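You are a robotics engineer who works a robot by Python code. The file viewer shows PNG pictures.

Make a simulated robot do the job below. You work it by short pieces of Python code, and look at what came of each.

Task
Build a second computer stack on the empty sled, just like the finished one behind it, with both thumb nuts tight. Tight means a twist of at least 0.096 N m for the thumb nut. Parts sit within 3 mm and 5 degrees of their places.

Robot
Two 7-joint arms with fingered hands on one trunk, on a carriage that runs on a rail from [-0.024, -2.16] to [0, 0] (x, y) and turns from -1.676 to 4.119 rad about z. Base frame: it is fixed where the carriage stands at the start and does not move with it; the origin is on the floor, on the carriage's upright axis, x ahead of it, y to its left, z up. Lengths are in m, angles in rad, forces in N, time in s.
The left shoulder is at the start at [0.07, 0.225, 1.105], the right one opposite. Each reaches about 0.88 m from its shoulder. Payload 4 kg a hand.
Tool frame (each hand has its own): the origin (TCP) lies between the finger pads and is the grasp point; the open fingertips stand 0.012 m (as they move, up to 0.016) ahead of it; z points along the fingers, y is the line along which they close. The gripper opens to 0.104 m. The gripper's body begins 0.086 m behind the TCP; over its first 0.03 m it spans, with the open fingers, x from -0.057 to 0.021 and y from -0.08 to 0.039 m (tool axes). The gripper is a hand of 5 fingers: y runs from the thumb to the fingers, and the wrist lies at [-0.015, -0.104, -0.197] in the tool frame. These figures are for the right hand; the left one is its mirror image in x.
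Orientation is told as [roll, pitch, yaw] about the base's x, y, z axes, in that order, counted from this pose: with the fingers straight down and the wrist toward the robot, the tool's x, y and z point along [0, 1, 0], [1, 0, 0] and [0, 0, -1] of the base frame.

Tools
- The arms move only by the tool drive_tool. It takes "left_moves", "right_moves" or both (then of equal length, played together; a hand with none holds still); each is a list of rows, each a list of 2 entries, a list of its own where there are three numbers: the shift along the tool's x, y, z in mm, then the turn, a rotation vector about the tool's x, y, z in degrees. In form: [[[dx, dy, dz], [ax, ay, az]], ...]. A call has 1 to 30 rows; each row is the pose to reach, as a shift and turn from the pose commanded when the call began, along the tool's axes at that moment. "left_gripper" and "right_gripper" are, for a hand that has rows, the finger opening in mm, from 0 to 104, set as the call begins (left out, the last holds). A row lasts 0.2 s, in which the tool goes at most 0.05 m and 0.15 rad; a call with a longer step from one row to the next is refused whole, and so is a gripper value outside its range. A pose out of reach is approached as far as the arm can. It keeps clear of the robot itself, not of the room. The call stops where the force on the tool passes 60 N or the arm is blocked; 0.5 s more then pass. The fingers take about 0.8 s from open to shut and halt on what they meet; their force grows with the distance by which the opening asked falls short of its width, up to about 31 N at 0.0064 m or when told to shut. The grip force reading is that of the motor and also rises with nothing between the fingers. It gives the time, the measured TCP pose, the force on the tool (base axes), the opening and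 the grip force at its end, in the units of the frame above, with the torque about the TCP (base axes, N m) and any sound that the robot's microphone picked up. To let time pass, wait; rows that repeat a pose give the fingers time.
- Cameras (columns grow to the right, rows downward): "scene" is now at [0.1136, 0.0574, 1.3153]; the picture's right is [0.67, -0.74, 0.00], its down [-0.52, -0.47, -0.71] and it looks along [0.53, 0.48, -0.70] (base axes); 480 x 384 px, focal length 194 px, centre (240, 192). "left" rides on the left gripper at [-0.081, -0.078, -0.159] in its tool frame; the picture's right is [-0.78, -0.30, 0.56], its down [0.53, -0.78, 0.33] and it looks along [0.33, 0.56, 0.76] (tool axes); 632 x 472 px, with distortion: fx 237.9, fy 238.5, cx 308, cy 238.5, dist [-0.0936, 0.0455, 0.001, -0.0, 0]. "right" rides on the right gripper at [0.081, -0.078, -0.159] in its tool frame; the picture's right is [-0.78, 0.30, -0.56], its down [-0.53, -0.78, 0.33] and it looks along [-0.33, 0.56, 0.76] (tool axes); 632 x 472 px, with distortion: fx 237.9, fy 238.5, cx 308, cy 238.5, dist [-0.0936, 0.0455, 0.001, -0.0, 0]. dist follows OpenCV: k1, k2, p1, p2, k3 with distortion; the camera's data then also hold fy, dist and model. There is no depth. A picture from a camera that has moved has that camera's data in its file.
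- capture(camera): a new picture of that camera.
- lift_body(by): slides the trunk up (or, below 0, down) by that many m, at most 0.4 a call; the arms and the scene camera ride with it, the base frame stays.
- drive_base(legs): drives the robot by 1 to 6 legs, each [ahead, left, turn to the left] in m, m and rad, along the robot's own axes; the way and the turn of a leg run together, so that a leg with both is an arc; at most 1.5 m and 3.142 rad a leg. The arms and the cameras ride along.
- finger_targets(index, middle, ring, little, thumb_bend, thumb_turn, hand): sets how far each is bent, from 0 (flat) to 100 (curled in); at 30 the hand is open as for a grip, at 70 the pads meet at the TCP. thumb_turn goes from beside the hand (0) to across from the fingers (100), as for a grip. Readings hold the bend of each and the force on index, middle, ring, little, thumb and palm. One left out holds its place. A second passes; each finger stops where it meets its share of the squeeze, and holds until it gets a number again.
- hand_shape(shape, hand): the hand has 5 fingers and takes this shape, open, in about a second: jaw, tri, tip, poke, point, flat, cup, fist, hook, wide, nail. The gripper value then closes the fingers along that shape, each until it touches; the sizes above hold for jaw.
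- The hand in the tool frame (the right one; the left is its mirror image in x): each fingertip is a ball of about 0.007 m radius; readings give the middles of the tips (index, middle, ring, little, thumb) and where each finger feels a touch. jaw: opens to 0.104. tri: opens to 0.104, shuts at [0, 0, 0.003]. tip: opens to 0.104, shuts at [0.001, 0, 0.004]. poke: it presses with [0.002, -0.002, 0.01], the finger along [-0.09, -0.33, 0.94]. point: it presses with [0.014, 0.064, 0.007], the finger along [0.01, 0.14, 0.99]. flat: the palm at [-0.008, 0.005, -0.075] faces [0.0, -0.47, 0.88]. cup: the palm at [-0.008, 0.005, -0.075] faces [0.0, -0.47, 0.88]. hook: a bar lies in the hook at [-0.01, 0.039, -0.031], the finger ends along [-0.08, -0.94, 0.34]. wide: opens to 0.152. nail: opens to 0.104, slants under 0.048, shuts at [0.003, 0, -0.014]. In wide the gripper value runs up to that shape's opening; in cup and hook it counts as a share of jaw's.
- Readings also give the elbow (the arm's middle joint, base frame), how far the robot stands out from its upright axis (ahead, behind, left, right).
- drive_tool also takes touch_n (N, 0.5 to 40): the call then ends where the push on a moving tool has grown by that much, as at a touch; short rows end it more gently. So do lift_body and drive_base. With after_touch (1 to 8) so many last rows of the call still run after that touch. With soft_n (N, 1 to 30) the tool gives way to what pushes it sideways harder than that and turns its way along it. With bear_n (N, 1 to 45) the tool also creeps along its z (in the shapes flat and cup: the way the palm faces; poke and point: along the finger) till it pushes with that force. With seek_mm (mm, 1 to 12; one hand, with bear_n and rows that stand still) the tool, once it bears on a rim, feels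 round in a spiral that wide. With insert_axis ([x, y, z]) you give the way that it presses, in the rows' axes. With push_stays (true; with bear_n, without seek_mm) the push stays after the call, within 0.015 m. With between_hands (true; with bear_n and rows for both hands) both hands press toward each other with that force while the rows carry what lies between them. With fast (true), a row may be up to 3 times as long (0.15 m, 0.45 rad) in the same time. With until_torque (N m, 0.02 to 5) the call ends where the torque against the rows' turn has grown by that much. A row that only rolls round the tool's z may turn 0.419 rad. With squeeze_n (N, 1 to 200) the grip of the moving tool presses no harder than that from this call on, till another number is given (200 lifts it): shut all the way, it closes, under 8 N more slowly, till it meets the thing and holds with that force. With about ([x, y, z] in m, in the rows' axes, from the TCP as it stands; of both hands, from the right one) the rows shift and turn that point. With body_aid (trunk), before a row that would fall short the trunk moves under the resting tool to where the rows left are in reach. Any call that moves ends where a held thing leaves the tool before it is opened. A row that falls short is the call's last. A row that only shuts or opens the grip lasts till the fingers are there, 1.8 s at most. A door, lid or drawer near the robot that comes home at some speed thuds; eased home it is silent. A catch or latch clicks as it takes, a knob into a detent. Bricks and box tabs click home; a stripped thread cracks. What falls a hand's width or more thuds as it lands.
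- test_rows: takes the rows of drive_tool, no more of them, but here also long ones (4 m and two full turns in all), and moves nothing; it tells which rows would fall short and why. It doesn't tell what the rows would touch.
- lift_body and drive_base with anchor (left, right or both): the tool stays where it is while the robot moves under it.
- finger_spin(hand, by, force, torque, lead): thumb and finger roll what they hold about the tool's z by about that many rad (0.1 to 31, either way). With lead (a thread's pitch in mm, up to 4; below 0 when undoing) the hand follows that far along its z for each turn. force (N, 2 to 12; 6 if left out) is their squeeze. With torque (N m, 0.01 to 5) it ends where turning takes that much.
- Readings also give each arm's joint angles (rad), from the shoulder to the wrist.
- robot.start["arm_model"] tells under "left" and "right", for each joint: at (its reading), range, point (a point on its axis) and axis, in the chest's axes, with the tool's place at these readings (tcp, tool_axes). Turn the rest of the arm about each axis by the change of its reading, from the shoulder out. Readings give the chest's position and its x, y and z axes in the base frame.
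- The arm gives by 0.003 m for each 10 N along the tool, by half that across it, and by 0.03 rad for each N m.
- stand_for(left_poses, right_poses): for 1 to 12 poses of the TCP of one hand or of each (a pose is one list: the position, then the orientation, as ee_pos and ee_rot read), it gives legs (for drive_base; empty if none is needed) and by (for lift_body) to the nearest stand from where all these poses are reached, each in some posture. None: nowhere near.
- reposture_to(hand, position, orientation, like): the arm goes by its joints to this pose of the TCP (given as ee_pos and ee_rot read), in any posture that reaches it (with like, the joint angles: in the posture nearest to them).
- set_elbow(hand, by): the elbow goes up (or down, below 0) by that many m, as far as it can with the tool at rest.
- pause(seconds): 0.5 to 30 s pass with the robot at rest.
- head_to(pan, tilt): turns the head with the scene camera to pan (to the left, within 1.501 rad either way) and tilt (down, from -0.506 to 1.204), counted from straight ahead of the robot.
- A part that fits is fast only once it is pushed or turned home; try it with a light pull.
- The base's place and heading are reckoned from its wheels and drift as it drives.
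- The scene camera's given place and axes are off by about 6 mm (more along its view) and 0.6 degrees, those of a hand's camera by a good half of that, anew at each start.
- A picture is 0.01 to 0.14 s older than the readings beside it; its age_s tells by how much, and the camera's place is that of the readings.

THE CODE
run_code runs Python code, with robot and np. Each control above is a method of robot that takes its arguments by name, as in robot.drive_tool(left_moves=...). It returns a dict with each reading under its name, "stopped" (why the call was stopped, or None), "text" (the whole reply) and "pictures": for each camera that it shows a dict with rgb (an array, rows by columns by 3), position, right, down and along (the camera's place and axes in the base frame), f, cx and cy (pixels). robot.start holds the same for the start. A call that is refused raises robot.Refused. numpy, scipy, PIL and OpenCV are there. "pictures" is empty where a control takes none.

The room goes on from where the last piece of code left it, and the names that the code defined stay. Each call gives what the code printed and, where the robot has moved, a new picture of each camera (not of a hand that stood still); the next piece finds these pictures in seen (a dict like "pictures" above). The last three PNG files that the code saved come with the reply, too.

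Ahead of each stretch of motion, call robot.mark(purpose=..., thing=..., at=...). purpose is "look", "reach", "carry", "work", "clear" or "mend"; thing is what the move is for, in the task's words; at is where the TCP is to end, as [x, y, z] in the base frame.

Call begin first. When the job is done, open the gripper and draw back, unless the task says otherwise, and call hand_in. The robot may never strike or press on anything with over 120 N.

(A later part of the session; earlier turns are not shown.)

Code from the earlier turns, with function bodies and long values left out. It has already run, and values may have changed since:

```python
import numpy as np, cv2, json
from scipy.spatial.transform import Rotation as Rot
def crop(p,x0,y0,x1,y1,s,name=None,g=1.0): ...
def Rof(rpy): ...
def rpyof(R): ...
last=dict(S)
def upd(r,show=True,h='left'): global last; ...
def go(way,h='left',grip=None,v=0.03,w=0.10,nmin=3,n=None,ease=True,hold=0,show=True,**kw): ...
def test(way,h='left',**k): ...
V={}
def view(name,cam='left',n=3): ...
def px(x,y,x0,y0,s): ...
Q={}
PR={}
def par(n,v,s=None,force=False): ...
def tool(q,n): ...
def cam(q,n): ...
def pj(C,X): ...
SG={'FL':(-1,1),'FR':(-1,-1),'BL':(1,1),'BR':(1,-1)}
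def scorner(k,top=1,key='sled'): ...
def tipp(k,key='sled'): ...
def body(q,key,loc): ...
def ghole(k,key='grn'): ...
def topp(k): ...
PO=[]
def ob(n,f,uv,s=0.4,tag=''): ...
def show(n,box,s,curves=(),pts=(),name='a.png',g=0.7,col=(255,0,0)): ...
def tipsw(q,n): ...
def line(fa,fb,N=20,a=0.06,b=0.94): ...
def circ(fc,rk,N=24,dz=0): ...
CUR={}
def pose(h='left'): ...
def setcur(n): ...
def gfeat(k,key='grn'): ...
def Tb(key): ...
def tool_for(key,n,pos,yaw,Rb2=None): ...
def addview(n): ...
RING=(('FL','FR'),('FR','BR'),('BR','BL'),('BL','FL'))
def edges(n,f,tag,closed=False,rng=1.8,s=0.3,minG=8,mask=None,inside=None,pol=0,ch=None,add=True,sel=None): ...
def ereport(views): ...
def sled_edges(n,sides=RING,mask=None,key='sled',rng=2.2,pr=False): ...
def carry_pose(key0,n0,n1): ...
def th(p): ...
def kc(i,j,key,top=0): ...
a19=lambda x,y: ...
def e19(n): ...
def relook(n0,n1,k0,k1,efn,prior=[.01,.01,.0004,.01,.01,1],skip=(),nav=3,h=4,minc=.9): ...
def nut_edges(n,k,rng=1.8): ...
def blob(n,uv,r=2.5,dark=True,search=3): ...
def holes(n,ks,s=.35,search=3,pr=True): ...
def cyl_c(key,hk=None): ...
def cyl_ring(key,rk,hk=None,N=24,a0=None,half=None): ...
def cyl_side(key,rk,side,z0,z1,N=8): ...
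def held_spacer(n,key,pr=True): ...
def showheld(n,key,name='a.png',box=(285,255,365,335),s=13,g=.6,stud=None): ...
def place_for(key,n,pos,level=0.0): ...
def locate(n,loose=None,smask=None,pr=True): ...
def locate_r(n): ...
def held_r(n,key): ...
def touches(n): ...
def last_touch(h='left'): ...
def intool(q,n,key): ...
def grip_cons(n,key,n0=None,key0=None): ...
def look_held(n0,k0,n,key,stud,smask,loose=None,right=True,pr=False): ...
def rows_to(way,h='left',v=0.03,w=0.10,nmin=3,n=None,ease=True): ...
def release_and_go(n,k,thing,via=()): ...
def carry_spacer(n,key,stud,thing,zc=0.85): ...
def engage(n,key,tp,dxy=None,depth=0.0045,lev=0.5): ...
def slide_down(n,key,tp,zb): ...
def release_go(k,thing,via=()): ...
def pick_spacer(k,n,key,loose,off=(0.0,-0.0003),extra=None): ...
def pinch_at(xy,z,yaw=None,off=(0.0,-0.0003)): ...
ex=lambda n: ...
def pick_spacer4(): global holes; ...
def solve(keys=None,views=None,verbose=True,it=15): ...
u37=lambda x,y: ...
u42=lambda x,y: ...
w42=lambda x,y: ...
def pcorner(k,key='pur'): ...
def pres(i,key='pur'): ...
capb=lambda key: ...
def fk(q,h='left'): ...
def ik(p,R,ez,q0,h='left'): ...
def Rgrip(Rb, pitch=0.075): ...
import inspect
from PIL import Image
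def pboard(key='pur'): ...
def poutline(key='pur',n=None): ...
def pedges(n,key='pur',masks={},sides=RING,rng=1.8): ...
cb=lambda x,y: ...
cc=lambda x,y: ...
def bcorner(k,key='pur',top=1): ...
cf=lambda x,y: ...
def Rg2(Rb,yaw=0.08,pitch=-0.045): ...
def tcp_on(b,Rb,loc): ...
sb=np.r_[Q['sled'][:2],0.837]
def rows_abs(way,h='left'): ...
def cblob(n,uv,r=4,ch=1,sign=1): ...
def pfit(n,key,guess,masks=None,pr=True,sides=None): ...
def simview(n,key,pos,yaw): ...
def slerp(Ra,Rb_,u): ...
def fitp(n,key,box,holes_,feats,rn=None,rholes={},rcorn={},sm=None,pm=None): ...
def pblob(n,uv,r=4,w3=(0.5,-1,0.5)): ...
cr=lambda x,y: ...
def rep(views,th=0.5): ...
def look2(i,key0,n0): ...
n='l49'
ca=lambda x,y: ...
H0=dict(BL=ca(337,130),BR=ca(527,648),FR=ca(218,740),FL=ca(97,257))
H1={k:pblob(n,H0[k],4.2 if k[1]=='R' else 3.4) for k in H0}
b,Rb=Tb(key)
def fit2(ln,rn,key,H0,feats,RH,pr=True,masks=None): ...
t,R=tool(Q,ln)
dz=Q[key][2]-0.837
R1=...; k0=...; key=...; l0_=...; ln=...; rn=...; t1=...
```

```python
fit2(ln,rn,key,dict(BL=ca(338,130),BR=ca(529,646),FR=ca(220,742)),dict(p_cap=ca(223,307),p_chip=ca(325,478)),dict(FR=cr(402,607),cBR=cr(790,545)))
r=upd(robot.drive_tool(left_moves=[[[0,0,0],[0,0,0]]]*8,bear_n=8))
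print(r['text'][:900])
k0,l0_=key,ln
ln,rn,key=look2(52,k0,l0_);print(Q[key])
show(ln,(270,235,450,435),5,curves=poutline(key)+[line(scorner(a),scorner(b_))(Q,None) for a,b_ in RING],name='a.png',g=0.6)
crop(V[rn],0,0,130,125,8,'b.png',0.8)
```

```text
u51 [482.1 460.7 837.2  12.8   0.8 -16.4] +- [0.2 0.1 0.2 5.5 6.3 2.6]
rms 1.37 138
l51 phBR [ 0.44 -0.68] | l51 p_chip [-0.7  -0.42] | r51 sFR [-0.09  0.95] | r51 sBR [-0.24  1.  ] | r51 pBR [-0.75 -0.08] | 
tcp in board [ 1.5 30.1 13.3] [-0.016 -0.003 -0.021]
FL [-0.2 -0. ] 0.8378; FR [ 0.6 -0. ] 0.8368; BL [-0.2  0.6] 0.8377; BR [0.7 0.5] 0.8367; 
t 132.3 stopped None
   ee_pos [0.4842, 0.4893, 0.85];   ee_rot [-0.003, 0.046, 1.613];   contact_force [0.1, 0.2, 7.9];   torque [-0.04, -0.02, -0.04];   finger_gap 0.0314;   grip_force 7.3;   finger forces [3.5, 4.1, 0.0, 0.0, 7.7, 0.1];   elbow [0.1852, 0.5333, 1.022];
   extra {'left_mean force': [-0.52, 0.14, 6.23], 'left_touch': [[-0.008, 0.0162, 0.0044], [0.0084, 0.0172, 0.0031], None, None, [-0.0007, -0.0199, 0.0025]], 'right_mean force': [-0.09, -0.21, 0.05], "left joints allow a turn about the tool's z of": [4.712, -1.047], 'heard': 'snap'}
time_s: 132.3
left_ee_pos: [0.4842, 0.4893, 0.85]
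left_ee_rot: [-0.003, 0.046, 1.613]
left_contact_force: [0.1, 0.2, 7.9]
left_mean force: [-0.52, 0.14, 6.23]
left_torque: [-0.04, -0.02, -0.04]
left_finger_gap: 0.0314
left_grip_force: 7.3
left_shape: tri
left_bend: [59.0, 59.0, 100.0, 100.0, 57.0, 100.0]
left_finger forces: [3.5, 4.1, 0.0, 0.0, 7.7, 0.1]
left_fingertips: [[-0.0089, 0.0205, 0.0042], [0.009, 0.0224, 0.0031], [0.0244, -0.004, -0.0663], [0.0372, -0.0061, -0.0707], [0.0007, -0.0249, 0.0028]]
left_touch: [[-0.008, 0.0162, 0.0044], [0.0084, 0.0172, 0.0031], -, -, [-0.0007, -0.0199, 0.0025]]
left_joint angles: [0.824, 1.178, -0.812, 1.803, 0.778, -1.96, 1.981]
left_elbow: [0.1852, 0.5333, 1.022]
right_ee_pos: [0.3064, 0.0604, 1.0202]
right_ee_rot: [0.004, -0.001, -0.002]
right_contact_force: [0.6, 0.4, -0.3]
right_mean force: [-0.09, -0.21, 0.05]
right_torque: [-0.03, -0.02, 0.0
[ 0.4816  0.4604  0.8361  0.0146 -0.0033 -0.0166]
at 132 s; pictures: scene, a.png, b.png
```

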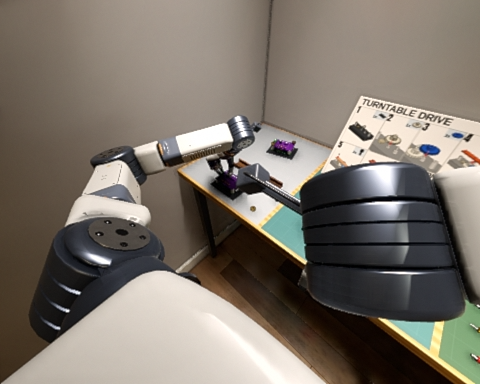

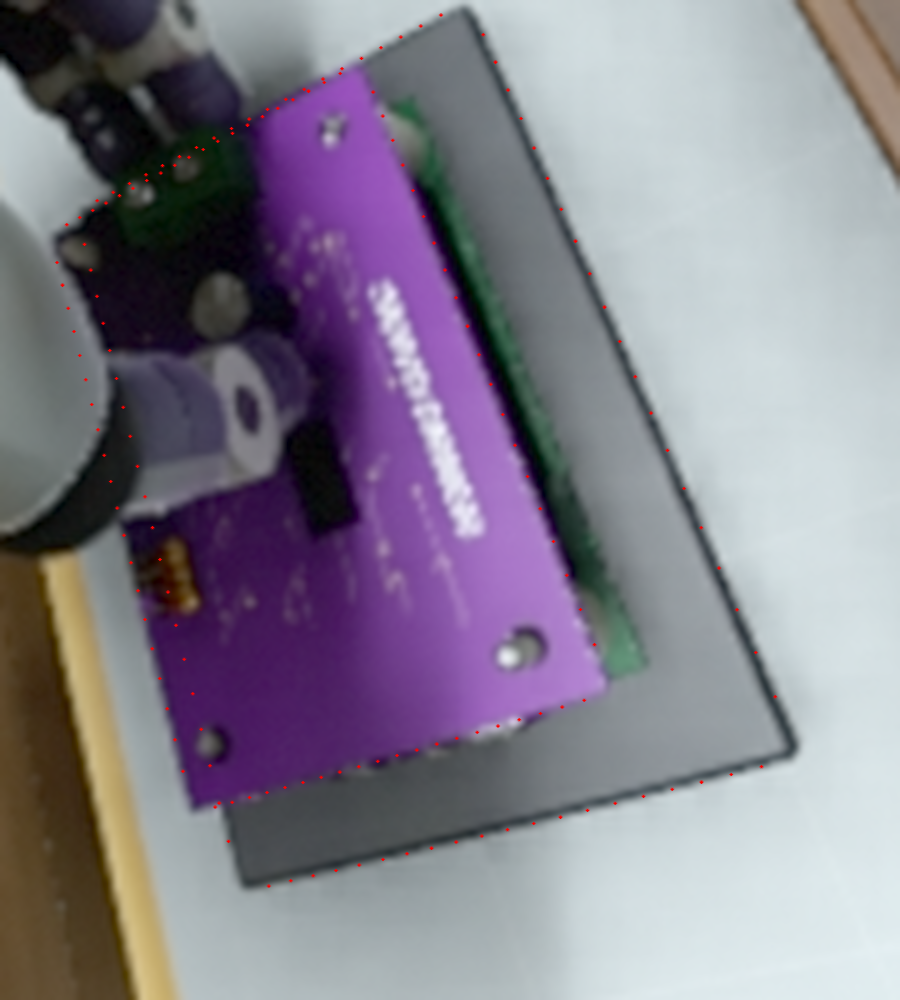

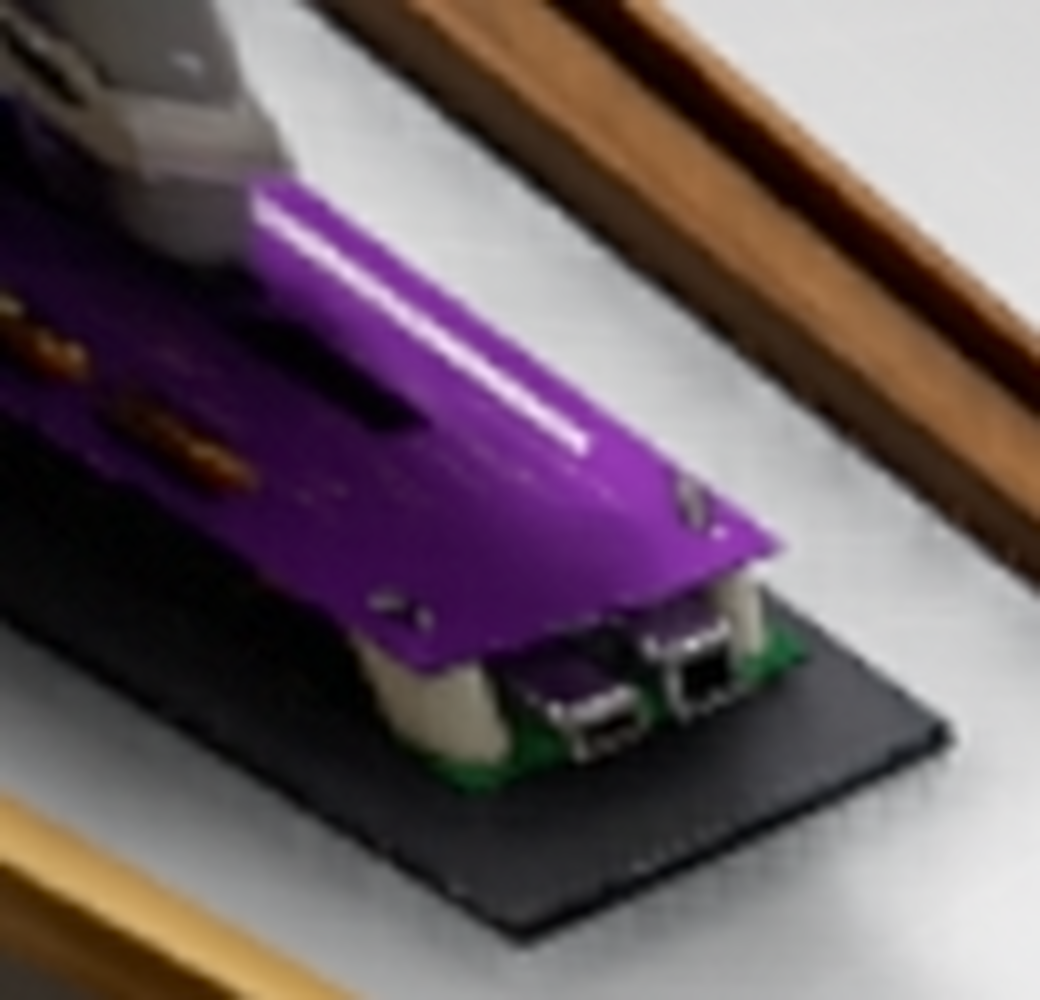

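```python
fit2(ln,rn,key,dict(BL=ca(333,130),BR=ca(524,647),FR=ca(214,745)),dict(p_cap=ca(219,305),p_chip=ca(321,478)),dict(FR=cr(402,609),cBR=cr(790,547)))
print('nuth',Q['nuth'],'nutr',Q['nutr'],Q['nut1'],Q['nut2'],Q['zt'],Q['studh'],Q['sdim'])
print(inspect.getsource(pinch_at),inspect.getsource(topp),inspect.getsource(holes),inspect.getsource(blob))
qc=np.array(last['left_joint angles'])
for name,p in dict(nut1=[.448,.317,.815],nut2=[.54,.279,.815],BR=[.5063,.4197,.851],FL=[.4569,.5007,.851]).items():
    for yaw in (0.2,0.6,1.0,1.4):
        out=[]
        for ez in (1.02,1.12):
            q,e,pts=ik(np.array(p),Rof([0,0,yaw]),ez,qc);out.append(f'{q.round(2)} {e:.3f} ez{pts[3][2]:.2f}')
        print(name,yaw,*out)
crop(V['r52'],110,120,210,165,10,'a.png',0.8)
crop(V['l43'],510,110,610,270,6,'b.png',0.8)
crop(V['l46'],470,320,632,472,6,'c.png',0.7)
```

```text
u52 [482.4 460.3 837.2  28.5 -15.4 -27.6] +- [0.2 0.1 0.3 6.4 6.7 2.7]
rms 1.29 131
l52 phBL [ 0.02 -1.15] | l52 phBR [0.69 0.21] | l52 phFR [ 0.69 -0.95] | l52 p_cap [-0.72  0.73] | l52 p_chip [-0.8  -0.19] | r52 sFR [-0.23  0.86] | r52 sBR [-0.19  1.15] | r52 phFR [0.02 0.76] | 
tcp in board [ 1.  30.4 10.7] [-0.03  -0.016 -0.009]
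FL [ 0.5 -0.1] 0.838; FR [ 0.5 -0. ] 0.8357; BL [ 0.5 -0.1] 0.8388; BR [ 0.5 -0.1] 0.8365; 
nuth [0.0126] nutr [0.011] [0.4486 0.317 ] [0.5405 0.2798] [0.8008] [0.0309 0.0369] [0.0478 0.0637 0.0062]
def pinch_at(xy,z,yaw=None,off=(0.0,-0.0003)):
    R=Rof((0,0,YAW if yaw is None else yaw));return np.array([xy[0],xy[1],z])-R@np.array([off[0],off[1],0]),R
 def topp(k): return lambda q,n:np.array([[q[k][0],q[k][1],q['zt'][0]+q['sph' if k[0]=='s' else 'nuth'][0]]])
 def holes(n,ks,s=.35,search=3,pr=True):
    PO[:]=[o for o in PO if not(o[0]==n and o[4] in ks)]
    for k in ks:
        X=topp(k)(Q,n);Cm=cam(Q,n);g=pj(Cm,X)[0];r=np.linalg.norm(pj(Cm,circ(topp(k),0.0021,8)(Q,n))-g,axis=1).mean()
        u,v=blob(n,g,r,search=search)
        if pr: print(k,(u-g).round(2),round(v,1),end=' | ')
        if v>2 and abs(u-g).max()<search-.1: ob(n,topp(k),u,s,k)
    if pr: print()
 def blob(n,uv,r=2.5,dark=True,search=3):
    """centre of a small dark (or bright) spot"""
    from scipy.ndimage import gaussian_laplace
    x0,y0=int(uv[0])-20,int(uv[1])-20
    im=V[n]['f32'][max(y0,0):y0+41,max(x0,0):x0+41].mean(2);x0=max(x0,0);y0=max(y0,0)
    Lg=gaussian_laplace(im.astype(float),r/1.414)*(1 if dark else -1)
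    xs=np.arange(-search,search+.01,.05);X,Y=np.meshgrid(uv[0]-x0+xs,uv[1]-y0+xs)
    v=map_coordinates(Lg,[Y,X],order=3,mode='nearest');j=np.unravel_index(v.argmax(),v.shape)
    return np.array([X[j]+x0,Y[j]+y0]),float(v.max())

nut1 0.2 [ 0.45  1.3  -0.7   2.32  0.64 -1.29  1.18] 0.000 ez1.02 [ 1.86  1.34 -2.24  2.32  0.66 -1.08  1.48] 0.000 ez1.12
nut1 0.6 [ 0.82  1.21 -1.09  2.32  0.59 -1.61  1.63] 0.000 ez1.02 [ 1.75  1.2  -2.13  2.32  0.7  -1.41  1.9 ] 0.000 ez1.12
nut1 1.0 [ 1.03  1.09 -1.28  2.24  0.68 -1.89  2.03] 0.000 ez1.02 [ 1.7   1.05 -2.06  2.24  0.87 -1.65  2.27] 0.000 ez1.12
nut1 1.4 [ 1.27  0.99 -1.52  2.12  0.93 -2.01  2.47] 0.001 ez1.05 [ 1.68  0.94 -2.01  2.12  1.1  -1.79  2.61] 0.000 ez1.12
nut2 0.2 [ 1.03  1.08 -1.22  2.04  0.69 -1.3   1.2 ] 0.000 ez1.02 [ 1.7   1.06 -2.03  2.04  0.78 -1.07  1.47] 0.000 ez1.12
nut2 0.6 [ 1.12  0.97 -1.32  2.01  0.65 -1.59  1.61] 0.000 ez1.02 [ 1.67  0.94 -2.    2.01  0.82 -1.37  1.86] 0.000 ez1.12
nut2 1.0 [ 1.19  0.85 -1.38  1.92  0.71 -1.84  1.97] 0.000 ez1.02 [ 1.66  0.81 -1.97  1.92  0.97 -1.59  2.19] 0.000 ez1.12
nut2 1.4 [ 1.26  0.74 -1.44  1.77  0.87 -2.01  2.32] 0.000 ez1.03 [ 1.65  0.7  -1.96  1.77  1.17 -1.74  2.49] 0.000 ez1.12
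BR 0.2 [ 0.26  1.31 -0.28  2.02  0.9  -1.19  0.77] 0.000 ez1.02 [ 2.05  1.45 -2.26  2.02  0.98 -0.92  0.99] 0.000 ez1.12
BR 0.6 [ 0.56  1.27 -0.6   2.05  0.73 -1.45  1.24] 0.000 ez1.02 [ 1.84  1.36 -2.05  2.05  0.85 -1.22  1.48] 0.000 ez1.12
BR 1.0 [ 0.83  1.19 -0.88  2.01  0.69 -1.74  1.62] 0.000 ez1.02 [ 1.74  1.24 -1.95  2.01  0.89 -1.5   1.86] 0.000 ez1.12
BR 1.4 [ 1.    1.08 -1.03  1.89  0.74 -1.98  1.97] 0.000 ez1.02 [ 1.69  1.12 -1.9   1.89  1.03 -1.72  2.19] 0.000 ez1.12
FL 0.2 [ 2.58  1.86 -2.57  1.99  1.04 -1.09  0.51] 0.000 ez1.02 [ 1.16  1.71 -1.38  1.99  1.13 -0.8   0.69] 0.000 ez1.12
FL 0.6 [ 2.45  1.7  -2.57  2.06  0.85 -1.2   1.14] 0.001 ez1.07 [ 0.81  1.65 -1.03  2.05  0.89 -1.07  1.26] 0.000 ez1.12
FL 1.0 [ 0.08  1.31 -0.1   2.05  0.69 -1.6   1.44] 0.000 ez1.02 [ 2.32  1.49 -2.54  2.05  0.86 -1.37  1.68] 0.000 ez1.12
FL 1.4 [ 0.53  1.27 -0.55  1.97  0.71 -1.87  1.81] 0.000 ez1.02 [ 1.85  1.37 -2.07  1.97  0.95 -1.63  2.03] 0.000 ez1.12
at 132 s; pictures: a.png, b.png, c.png
```

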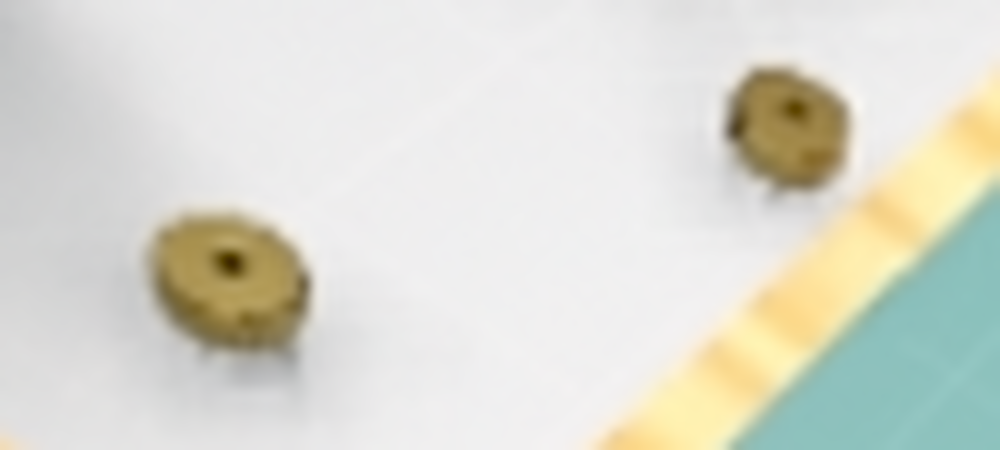

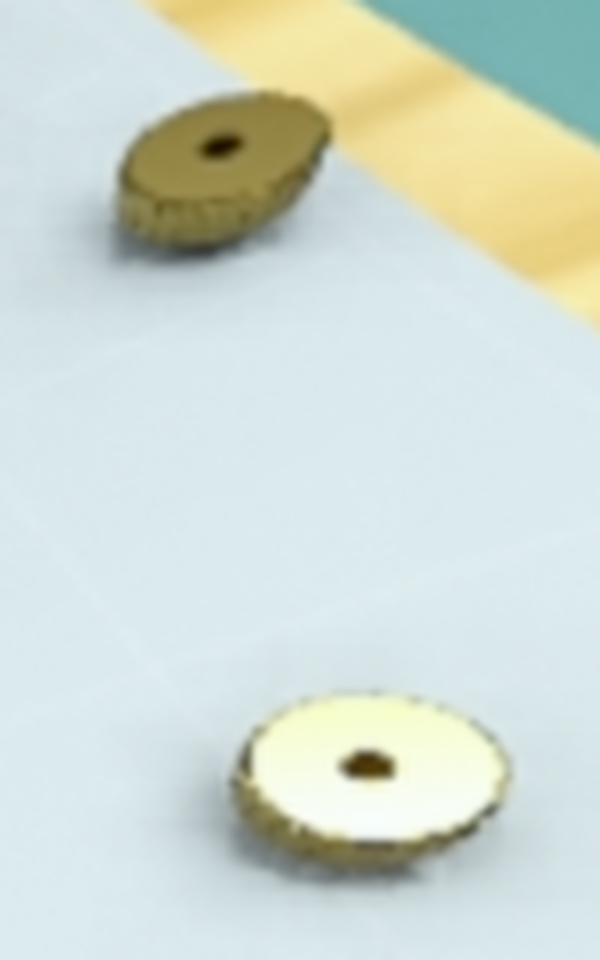

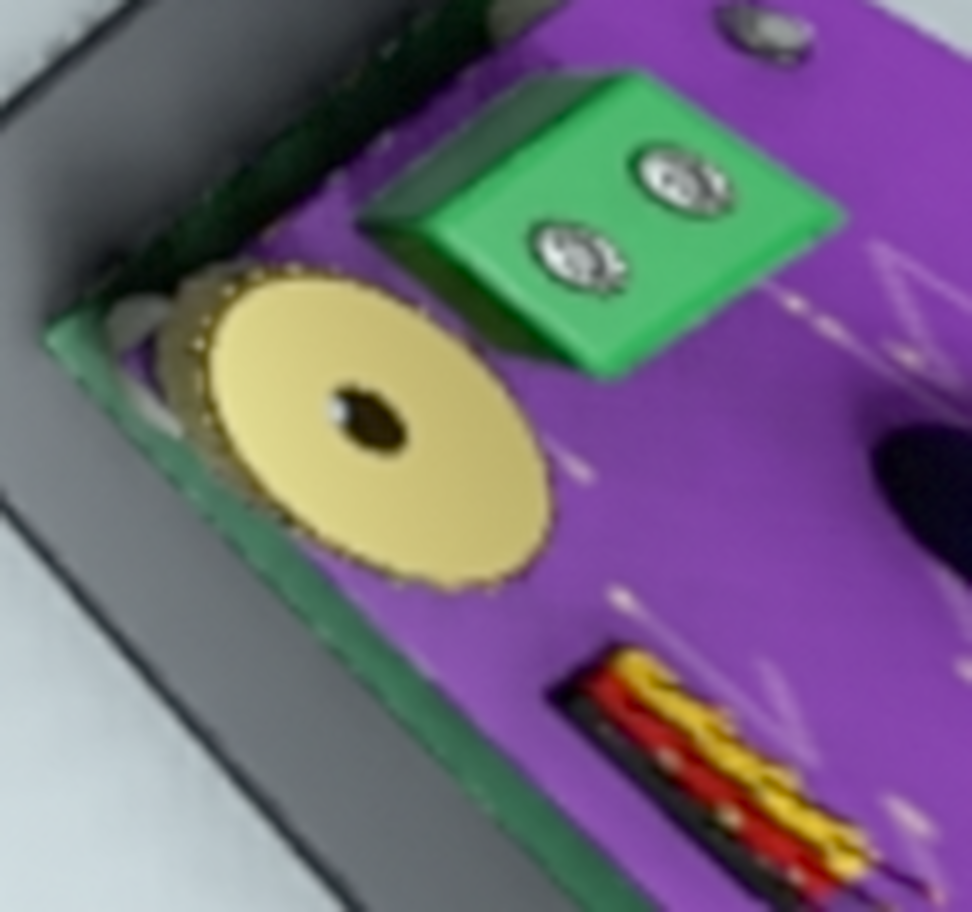

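```python
print(V['l52']['read'].get('left_contact_force'))
CUR.clear()
t,R=pose()
robot.mark(purpose='clear',thing='purple add-on board',at=(t+[0,0,0.03]).round(4).tolist())
up=lambda d:[(R.T@np.array([0,0,d])).round(3).tolist(),[0,0,0]]
r=upd(robot.drive_tool(left_moves=[up(1.5),up(2.5),up(5),up(14),up(28)],left_gripper=46))
print(last_touch())
YN=0.62
pn,Rn=pinch_at(Q['nut2'],0.848,YN)
robot.mark(purpose='reach',thing='thumb nut',at=[0.5405,0.2798,0.814])
t,R=pose()
way=[(t+[0.012,-0.05,0.006],slerp(R,Rn,0.3)),(pn+[-0.012,0.04,0.022],slerp(R,Rn,0.85)),(pn,Rn)]
rr=test(way,v=0.035,w=0.12)
if 'every row is in reach' in rr['text']:
    r=go(way,v=0.035,w=0.12)
    upd(robot.hand_shape(shape='tip',hand='left'))
    print(last['left_joint angles'],last['left_fingertips'])
    view('l53');addview('l53');view('r53','right');addview('r53')
    crop(V['r53'],0,0,130,125,8,'b.png',0.8)
```

```text
None
t 133.8 stopped None
   ee_pos [0.4851, 0.4914, 0.8752];   ee_rot [0.002, 0.048, 1.613];   contact_force [0.2, 0.2, -0.3];   torque [0.02, 0.03, 0.01];   finger_gap 0.046;   grip_force 0.1;   finger forces [0.1, 0.0, 0.0, 0.0, 0.0, 0.0];   elbow [0.1868, 0.5348, 1.0271];
   extra {"left joints allow a turn about the tool's z of": [4.712, -1.222]}
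None
every row is in reach
left fingertips at the last pose, as now bent (base frame): [[0.568, 0.289, 0.842], [0.558, 0.304, 0.843], [0.519, 0.295, 0.903], [0.512, 0.304, 0.909], [0.514, 0.261, 0.844]]
t 136.8 stopped None
   ee_pos [0.5389, 0.2796, 0.8471];   ee_rot [0.007, 0.002, 0.618];   contact_force [0.6, 0.4, 0.3];   torque [-0.01, 0.0, -0.02];   finger_gap 0.0458;   grip_force 0.1;   finger forces [0.0, 0.2, 0.0, 0.0, 0.0, 0.0];   elbow [0.2547, 0.4831, 0.9868];
   extra {"left joints allow a turn about the tool's z of": [4.189, -1.571]}
t 137.7 stopped None
   ee_pos [0.539, 0.2797, 0.8469];   ee_rot [0.006, 0.003, 0.619];   contact_force [0.4, 1.0, 0.3];   torque [0.01, 0.01, -0.03];   finger_gap 0.0978;   grip_force 0.1;   finger forces [0.1, 0.1, 0.1, 0.0, 0.1, 0.0];   elbow [0.2547, 0.4831, 0.9868];
[0.941, 0.908, -1.005, 2.033, 0.597, -1.754, 1.471] [[0.0002, 0.0572, 0.0026], [0.0096, -0.0042, -0.0434], [0.0245, -0.0065, -0.0544], [0.0368, -0.0082, -0.0617], [0.0, -0.0593, 0.0018]]
at 140 s; pictures: scene, left, b.png
```

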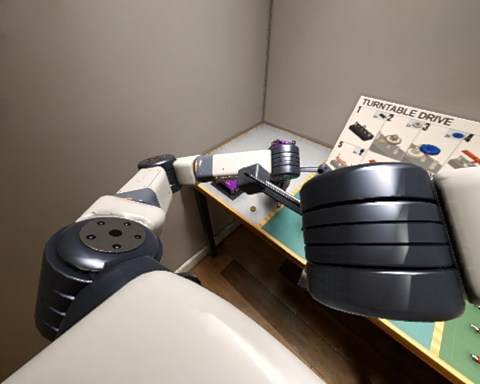

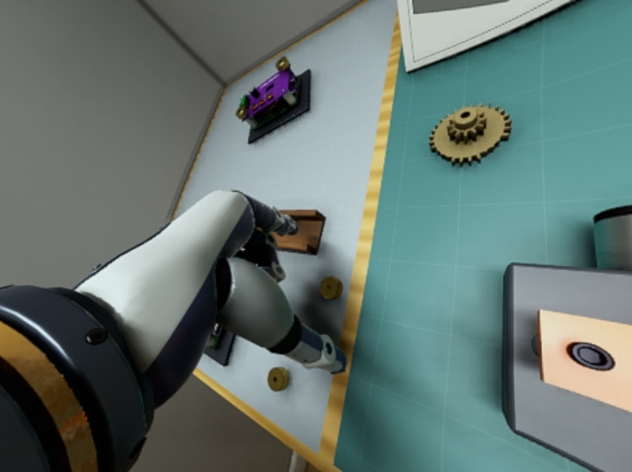

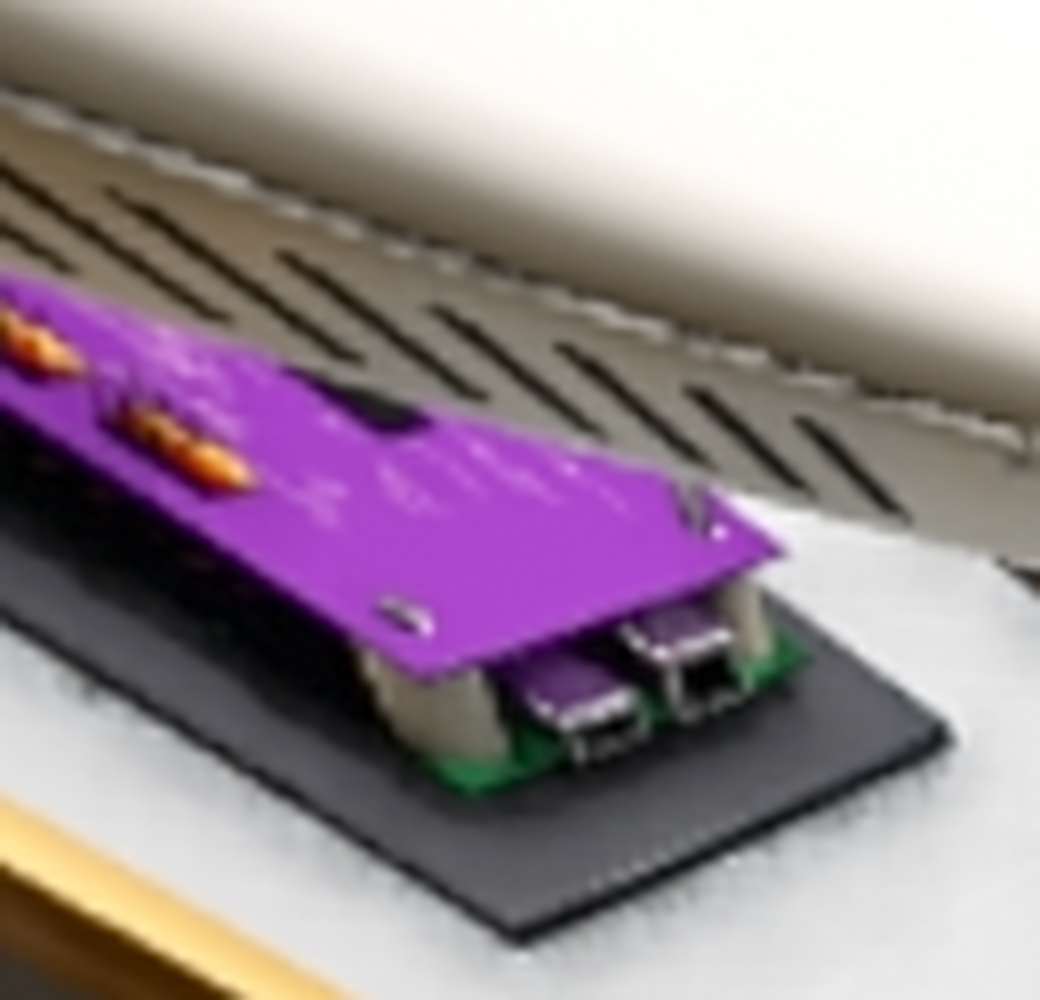

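```python
n='l53'
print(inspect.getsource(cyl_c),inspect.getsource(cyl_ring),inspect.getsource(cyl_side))
holes(n,['nut1','nut2'])
solve(['v_'+n],[n])
locate_r('r53');holes('r53',['nut1','nut2'])
show(n,(310,265,355,310),20,curves=[circ(topp('nut2'),0.011)(Q,n),circ(topp('nut2'),0.011,dz=-0.009)(Q,n)],pts=[topp('nut2')(Q,n)],name='a.png',g=0.7)
show(n,(257,357,302,402),20,curves=[circ(topp('nut1'),0.011)(Q,n),circ(topp('nut1'),0.011,dz=-0.009)(Q,n)],pts=[topp('nut1')(Q,n)],name='b.png',g=0.7)
Image.fromarray(V['r53']['rgb']).save('c.png')
```

```text
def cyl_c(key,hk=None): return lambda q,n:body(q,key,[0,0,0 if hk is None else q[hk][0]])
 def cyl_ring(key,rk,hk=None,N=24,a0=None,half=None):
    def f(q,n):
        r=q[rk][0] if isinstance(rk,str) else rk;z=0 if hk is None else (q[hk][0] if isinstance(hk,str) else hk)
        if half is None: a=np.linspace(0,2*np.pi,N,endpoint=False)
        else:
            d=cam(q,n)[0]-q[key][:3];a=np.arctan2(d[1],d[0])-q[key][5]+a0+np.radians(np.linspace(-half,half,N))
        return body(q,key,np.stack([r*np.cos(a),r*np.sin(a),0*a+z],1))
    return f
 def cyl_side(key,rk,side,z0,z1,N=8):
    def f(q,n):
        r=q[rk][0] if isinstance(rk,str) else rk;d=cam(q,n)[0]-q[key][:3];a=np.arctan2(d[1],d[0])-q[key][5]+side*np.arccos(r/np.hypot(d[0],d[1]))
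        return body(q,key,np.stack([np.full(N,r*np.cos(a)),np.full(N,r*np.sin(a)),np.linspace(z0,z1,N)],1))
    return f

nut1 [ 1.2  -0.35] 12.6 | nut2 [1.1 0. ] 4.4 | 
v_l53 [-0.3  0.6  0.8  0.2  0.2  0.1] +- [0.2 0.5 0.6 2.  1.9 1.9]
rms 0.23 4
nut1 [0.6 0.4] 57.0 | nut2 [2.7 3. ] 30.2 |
at 140 s; pictures: a.png, b.png, c.png
```

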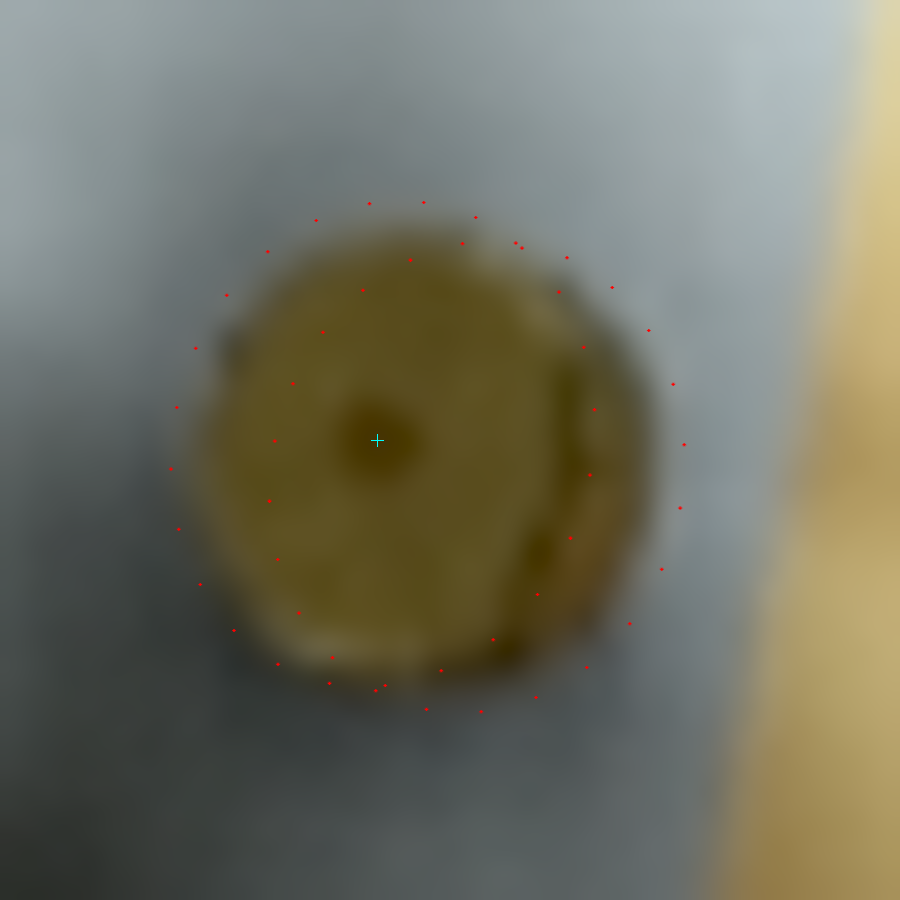

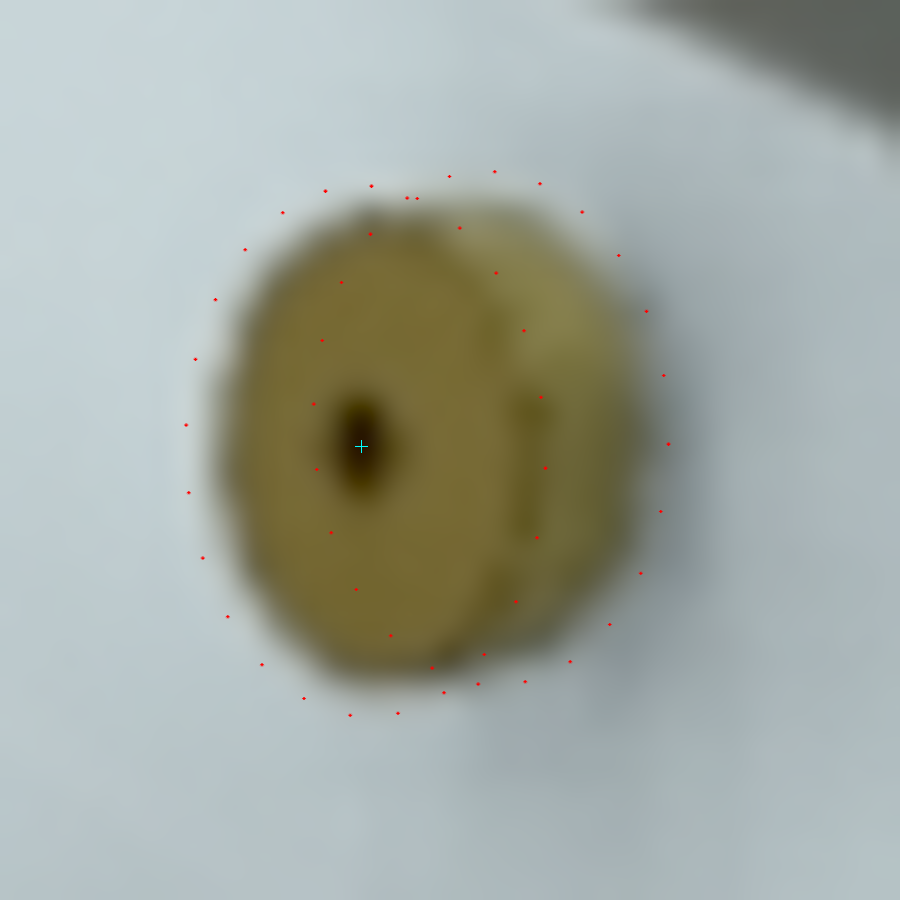

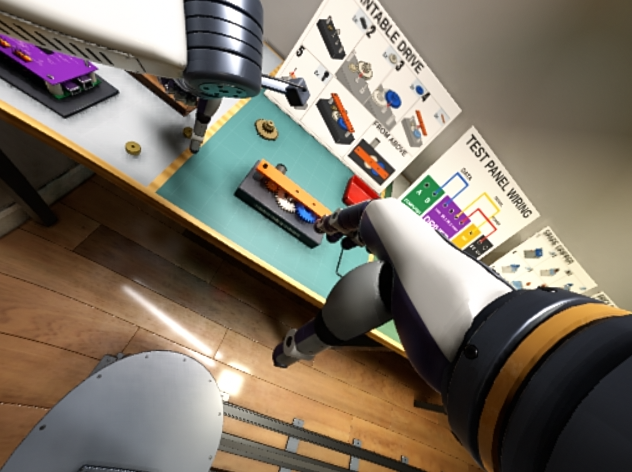

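```python
Q['nutr'][:]=0.010;PR['nutr'][0][:]=0.010
setcur('l53')
pn,Rn=pinch_at(Q['nut2'],0.8155,YN,off=(0.0,-0.0005))
t,R=pose()
r=go([(pn+[0,0,0.022],Rn),(pn,Rn)],grip=30,n=8)
print(last['left_fingertips'],last_touch())
view('l54');addview('l54');n='l54'
holes(n,['nut1','nut2']);solve(['v_'+n],[n]);t,R=tool(Q,n)
print('nut in tool',((topp('nut2')(Q,n)[0]-t)@R*1000).round(1),t,rpyof(R))
show(n,(280,250,360,340),11,curves=[circ(topp('nut2'),0.010)(Q,n)],pts=[topp('nut2')(Q,n),tipsw(Q,n)],name='a.png',g=0.6)
```

```text
t 143.7 stopped None
   ee_pos [0.5407, 0.2802, 0.8154];   ee_rot [-0.003, 0.001, 0.619];   contact_force [-0.2, -0.4, 0.3];   torque [0.02, -0.03, 0.03];   finger_gap 0.0263;   grip_force 0.1;   finger forces [0.1, 0.0, 0.1, 0.0, 0.0, 0.0];   elbow [0.2482, 0.4812, 0.9736];
   extra {"left joints allow a turn about the tool's z of": [4.189, -1.571]}
[[-0.0008, 0.0206, 0.0043], [0.0087, -0.0038, -0.0471], [0.0245, -0.0065, -0.0544], [0.0368, -0.0082, -0.0617], [0.0003, -0.0226, 0.0031]] None
nut1 [ 0.25 -0.45] 9.4 | nut2 [0.2 0. ] 5.7 | 
v_l54 [-0.1 -0.1  0.4  0.   0.   0.4] +- [0.2 0.4 0.5 2.  1.9 1.8]
rms 0.22 4
nut in tool [ 0.1 -0.1  2. ] [0.5407 0.2798 0.8153] [-0.0024  0.0019  0.6188]
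at 144 s; pictures: scene, left, a.png
```

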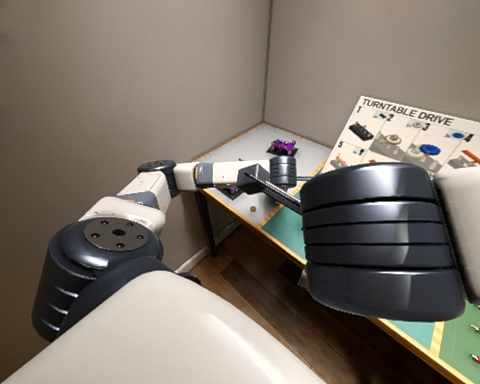

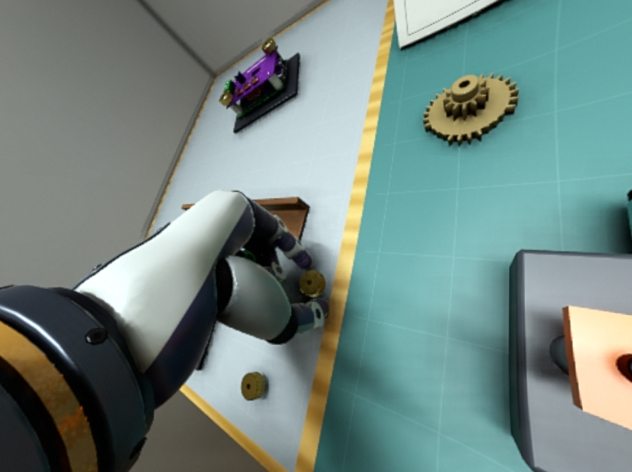

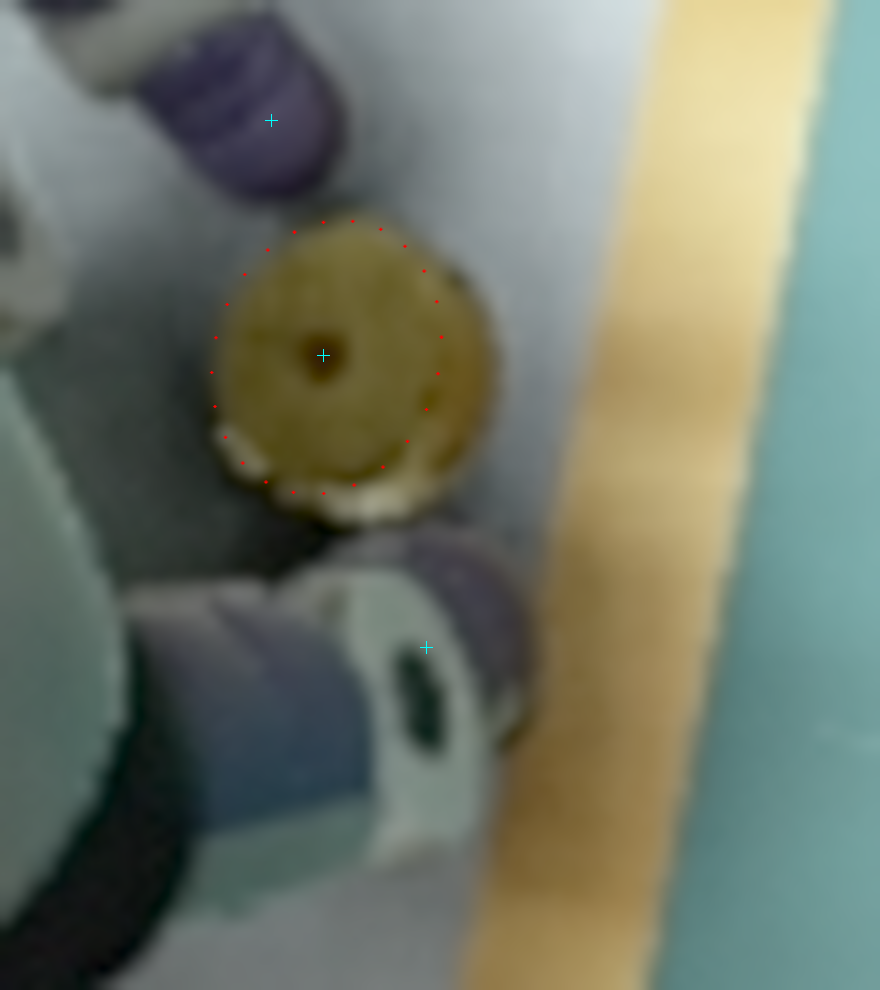

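```python
r=upd(robot.drive_tool(left_moves=[[[0,0,1.4],[0,0,0]],[[0,0,2.1],[0,0,0]]]))
r=upd(robot.drive_tool(left_moves=[[[0,0,0],[0,0,0]]]*2,left_gripper=0,squeeze_n=4))
print(last['left_fingertips'],last_touch())
view('l55');addview('l55');n='l55'
holes(n,['nut1']);solve(['v_'+n],[n]);t,R=tool(Q,n);print(t)
show(n,(280,250,360,340),11,curves=[circ(topp('nut2'),0.010)(Q,n)],pts=[topp('nut2')(Q,n),tipsw(Q,n)],name='a.png',g=0.6)
```

```text
t 144.4 stopped None
   ee_pos [0.5413, 0.2802, 0.8132];   ee_rot [-0.003, 0.001, 0.619];   contact_force [-0.6, -0.4, 0.1];   torque [0.01, -0.02, -0.01];   finger_gap 0.0276;   grip_force 0.1;   finger forces [0.0, 0.0, 0.0, 0.0, 0.1, 0.0];   elbow [0.248, 0.4821, 0.974];
   extra {"left joints allow a turn about the tool's z of": [4.189, -1.571]}
t 145.9 stopped None
   ee_pos [0.5413, 0.2801, 0.8133];   ee_rot [-0.003, 0.001, 0.619];   contact_force [0.7, -0.6, -0.5];   torque [0.02, 0.02, -0.01];   finger_gap 0.0128;   grip_force 4.1;   finger forces [4.7, 0.1, 0.1, 0.0, 4.6, 0.0];   elbow [0.248, 0.4821, 0.974];
   extra {'left_mean force': [0.06, -0.11, 0.14], 'left_touch': [[-0.0002, 0.0103, 0.0035], None, None, None, [-0.0018, -0.0095, 0.003]], 'right_mean force': [-0.08, 0.15, -0.05], "left joints allow a turn about the tool's z of": [4.189, -1.571]}
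[[0.0001, 0.0141, 0.0037], [0.0097, -0.0038, -0.0543], [0.0247, -0.0063, -0.0611], [0.0359, -0.0085, -0.067], [-0.0003, -0.016, 0.0038]] [[-0.0002, 0.0103, 0.0035], None, None, None, [-0.0018, -0.0095, 0.003]]
nut1 [ 0.75 -1.1 ] 9.3 | 
v_l55 [-0.8  0.1  0.4  0.1  0.2  0.1] +- [0.4 0.7 0.7 2.  2.  2. ]
rms 0.15 2
[0.5403 0.2803 0.8127]
at 146 s; pictures: scene, left, a.png
```

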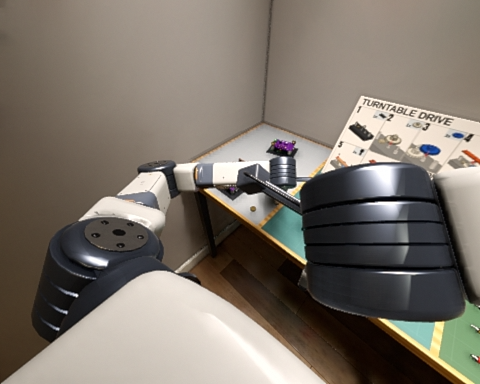

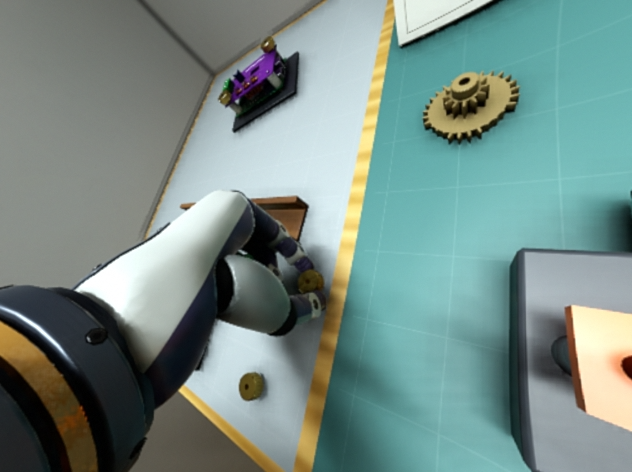

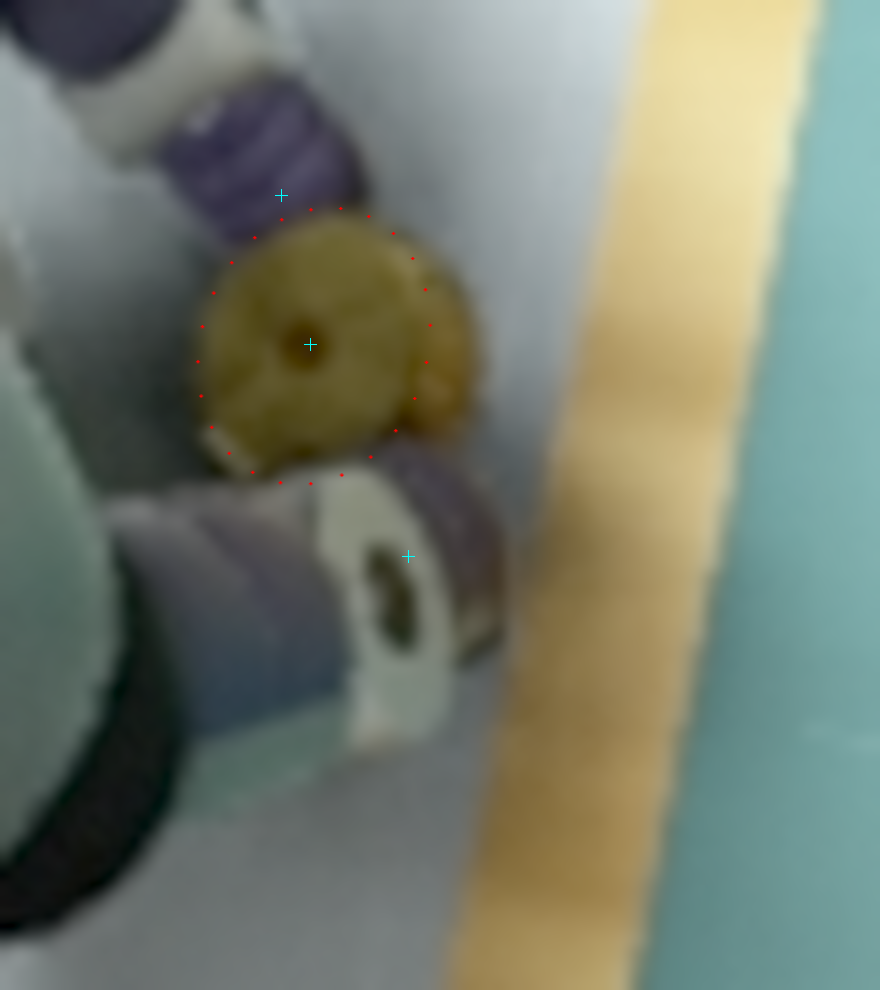

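```python
n='l55'
def nhole(key): return lambda q,n:body(q,key,[0,0,q['nuth'][0]])
def nut_in_hand(n,key,guess,z_from=None):
    par(key,guess,[.003,.003,.0006,.01,.01,1e-6],force=True)
    PO[:]=[o for o in PO if not(o[0]==n and o[4]=='nh')]
    Cm=cam(Q,n);g=pj(Cm,nhole(key)(Q,n))[0];u,v=blob(n,g,2.4,search=3)
    ob(n,nhole(key),u,0.3,'nh');print('hole',(u-g).round(2),round(v,1))
    solve([key],[n],verbose=False)
nut_in_hand(n,'n55',[*Q['nut2'],Q['zt'][0],0,0,0]);PR['n55'][1][2]=0.0001;solve(['n55'],[n])
print(intool(Q,n,'n55')*1000)
setcur(n);t,R=tool(Q,n)
BR=tipp('BR')(Q,None)[0];FL=tipp('FL')(Q,None)[0];print(BR,FL)
YB=0.72
t1,R1=tool_for('n55',n,BR+[0,0,0.016],YB-YN);print(t1,rpyof(R1))
robot.mark(purpose='carry',thing='thumb nut',at=(t1-[0,0,0.018]).round(4).tolist())
way=[(t+[0,0.001,0.025],R),(t+[-0.008,0.035,0.057],slerp(R,R1,0.4)),(t1+[0.003,-0.015,0.003],R1),(t1,R1)]
r=go(way,v=0.018,w=0.08)
print(last['left_joint angles'],last['left_fingertips'],last_touch())
view('l56');addview('l56');view('r56','right');addview('r56');n='l56'
par('n56',carry_pose('n55','l55','l56'),[.003,.003,.0006,.01,.01,1e-6],force=True)
show(n,(270,240,380,350),9,curves=[cyl_ring('n56','nutr','nuth')(Q,n)],pts=[nhole('n56')(Q,n),BR],name='a.png',g=0.6)
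crop(V['r56'],40,0,140,110,9,'b.png',0.8)
```

```text
hole [-0.5   0.05] 4.4
n55 [540.4 280.3 800.8  -0.1  -0.   -0. ] +- [ 0.3  0.3  0.1 10.  10.   0. ]
rms 0.01 2
[-0.1067  0.0507 11.891 ]
[0.5066 0.4198 0.8439] [0.4571 0.501  0.8439]
[0.5065 0.4199 0.8718] [-0.003   0.0016  0.7184]
t 149.2 stopped None
   ee_pos [0.5066, 0.4203, 0.8716];   ee_rot [-0.006, 0.001, 0.713];   contact_force [0.2, 0.0, -0.4];   torque [0.01, 0.0, -0.01];   finger_gap 0.0128;   grip_force 3.8;   finger forces [4.6, 0.0, 0.0, 0.0, 4.6, 0.0];   elbow [0.156, 0.5481, 1.0512];
   extra {'left_touch': [[0.0003, 0.01, 0.0035], None, None, None, [-0.0006, -0.0108, 0.0028]], "left joints allow a turn about the tool's z of": [4.014, -1.745]}
[0.82, 1.297, -0.853, 2.049, 0.768, -1.517, 1.386] [[0.0001, 0.0141, 0.0037], [0.0089, -0.0032, -0.0549], [0.0242, -0.0063, -0.0623], [0.0362, -0.0053, -0.0688], [-0.0003, -0.016, 0.0038]] [[0.0003, 0.01, 0.0035], None, None, None, [-0.0006, -0.0108, 0.0028]]
at 149 s; pictures: scene, left, a.png, b.png
```

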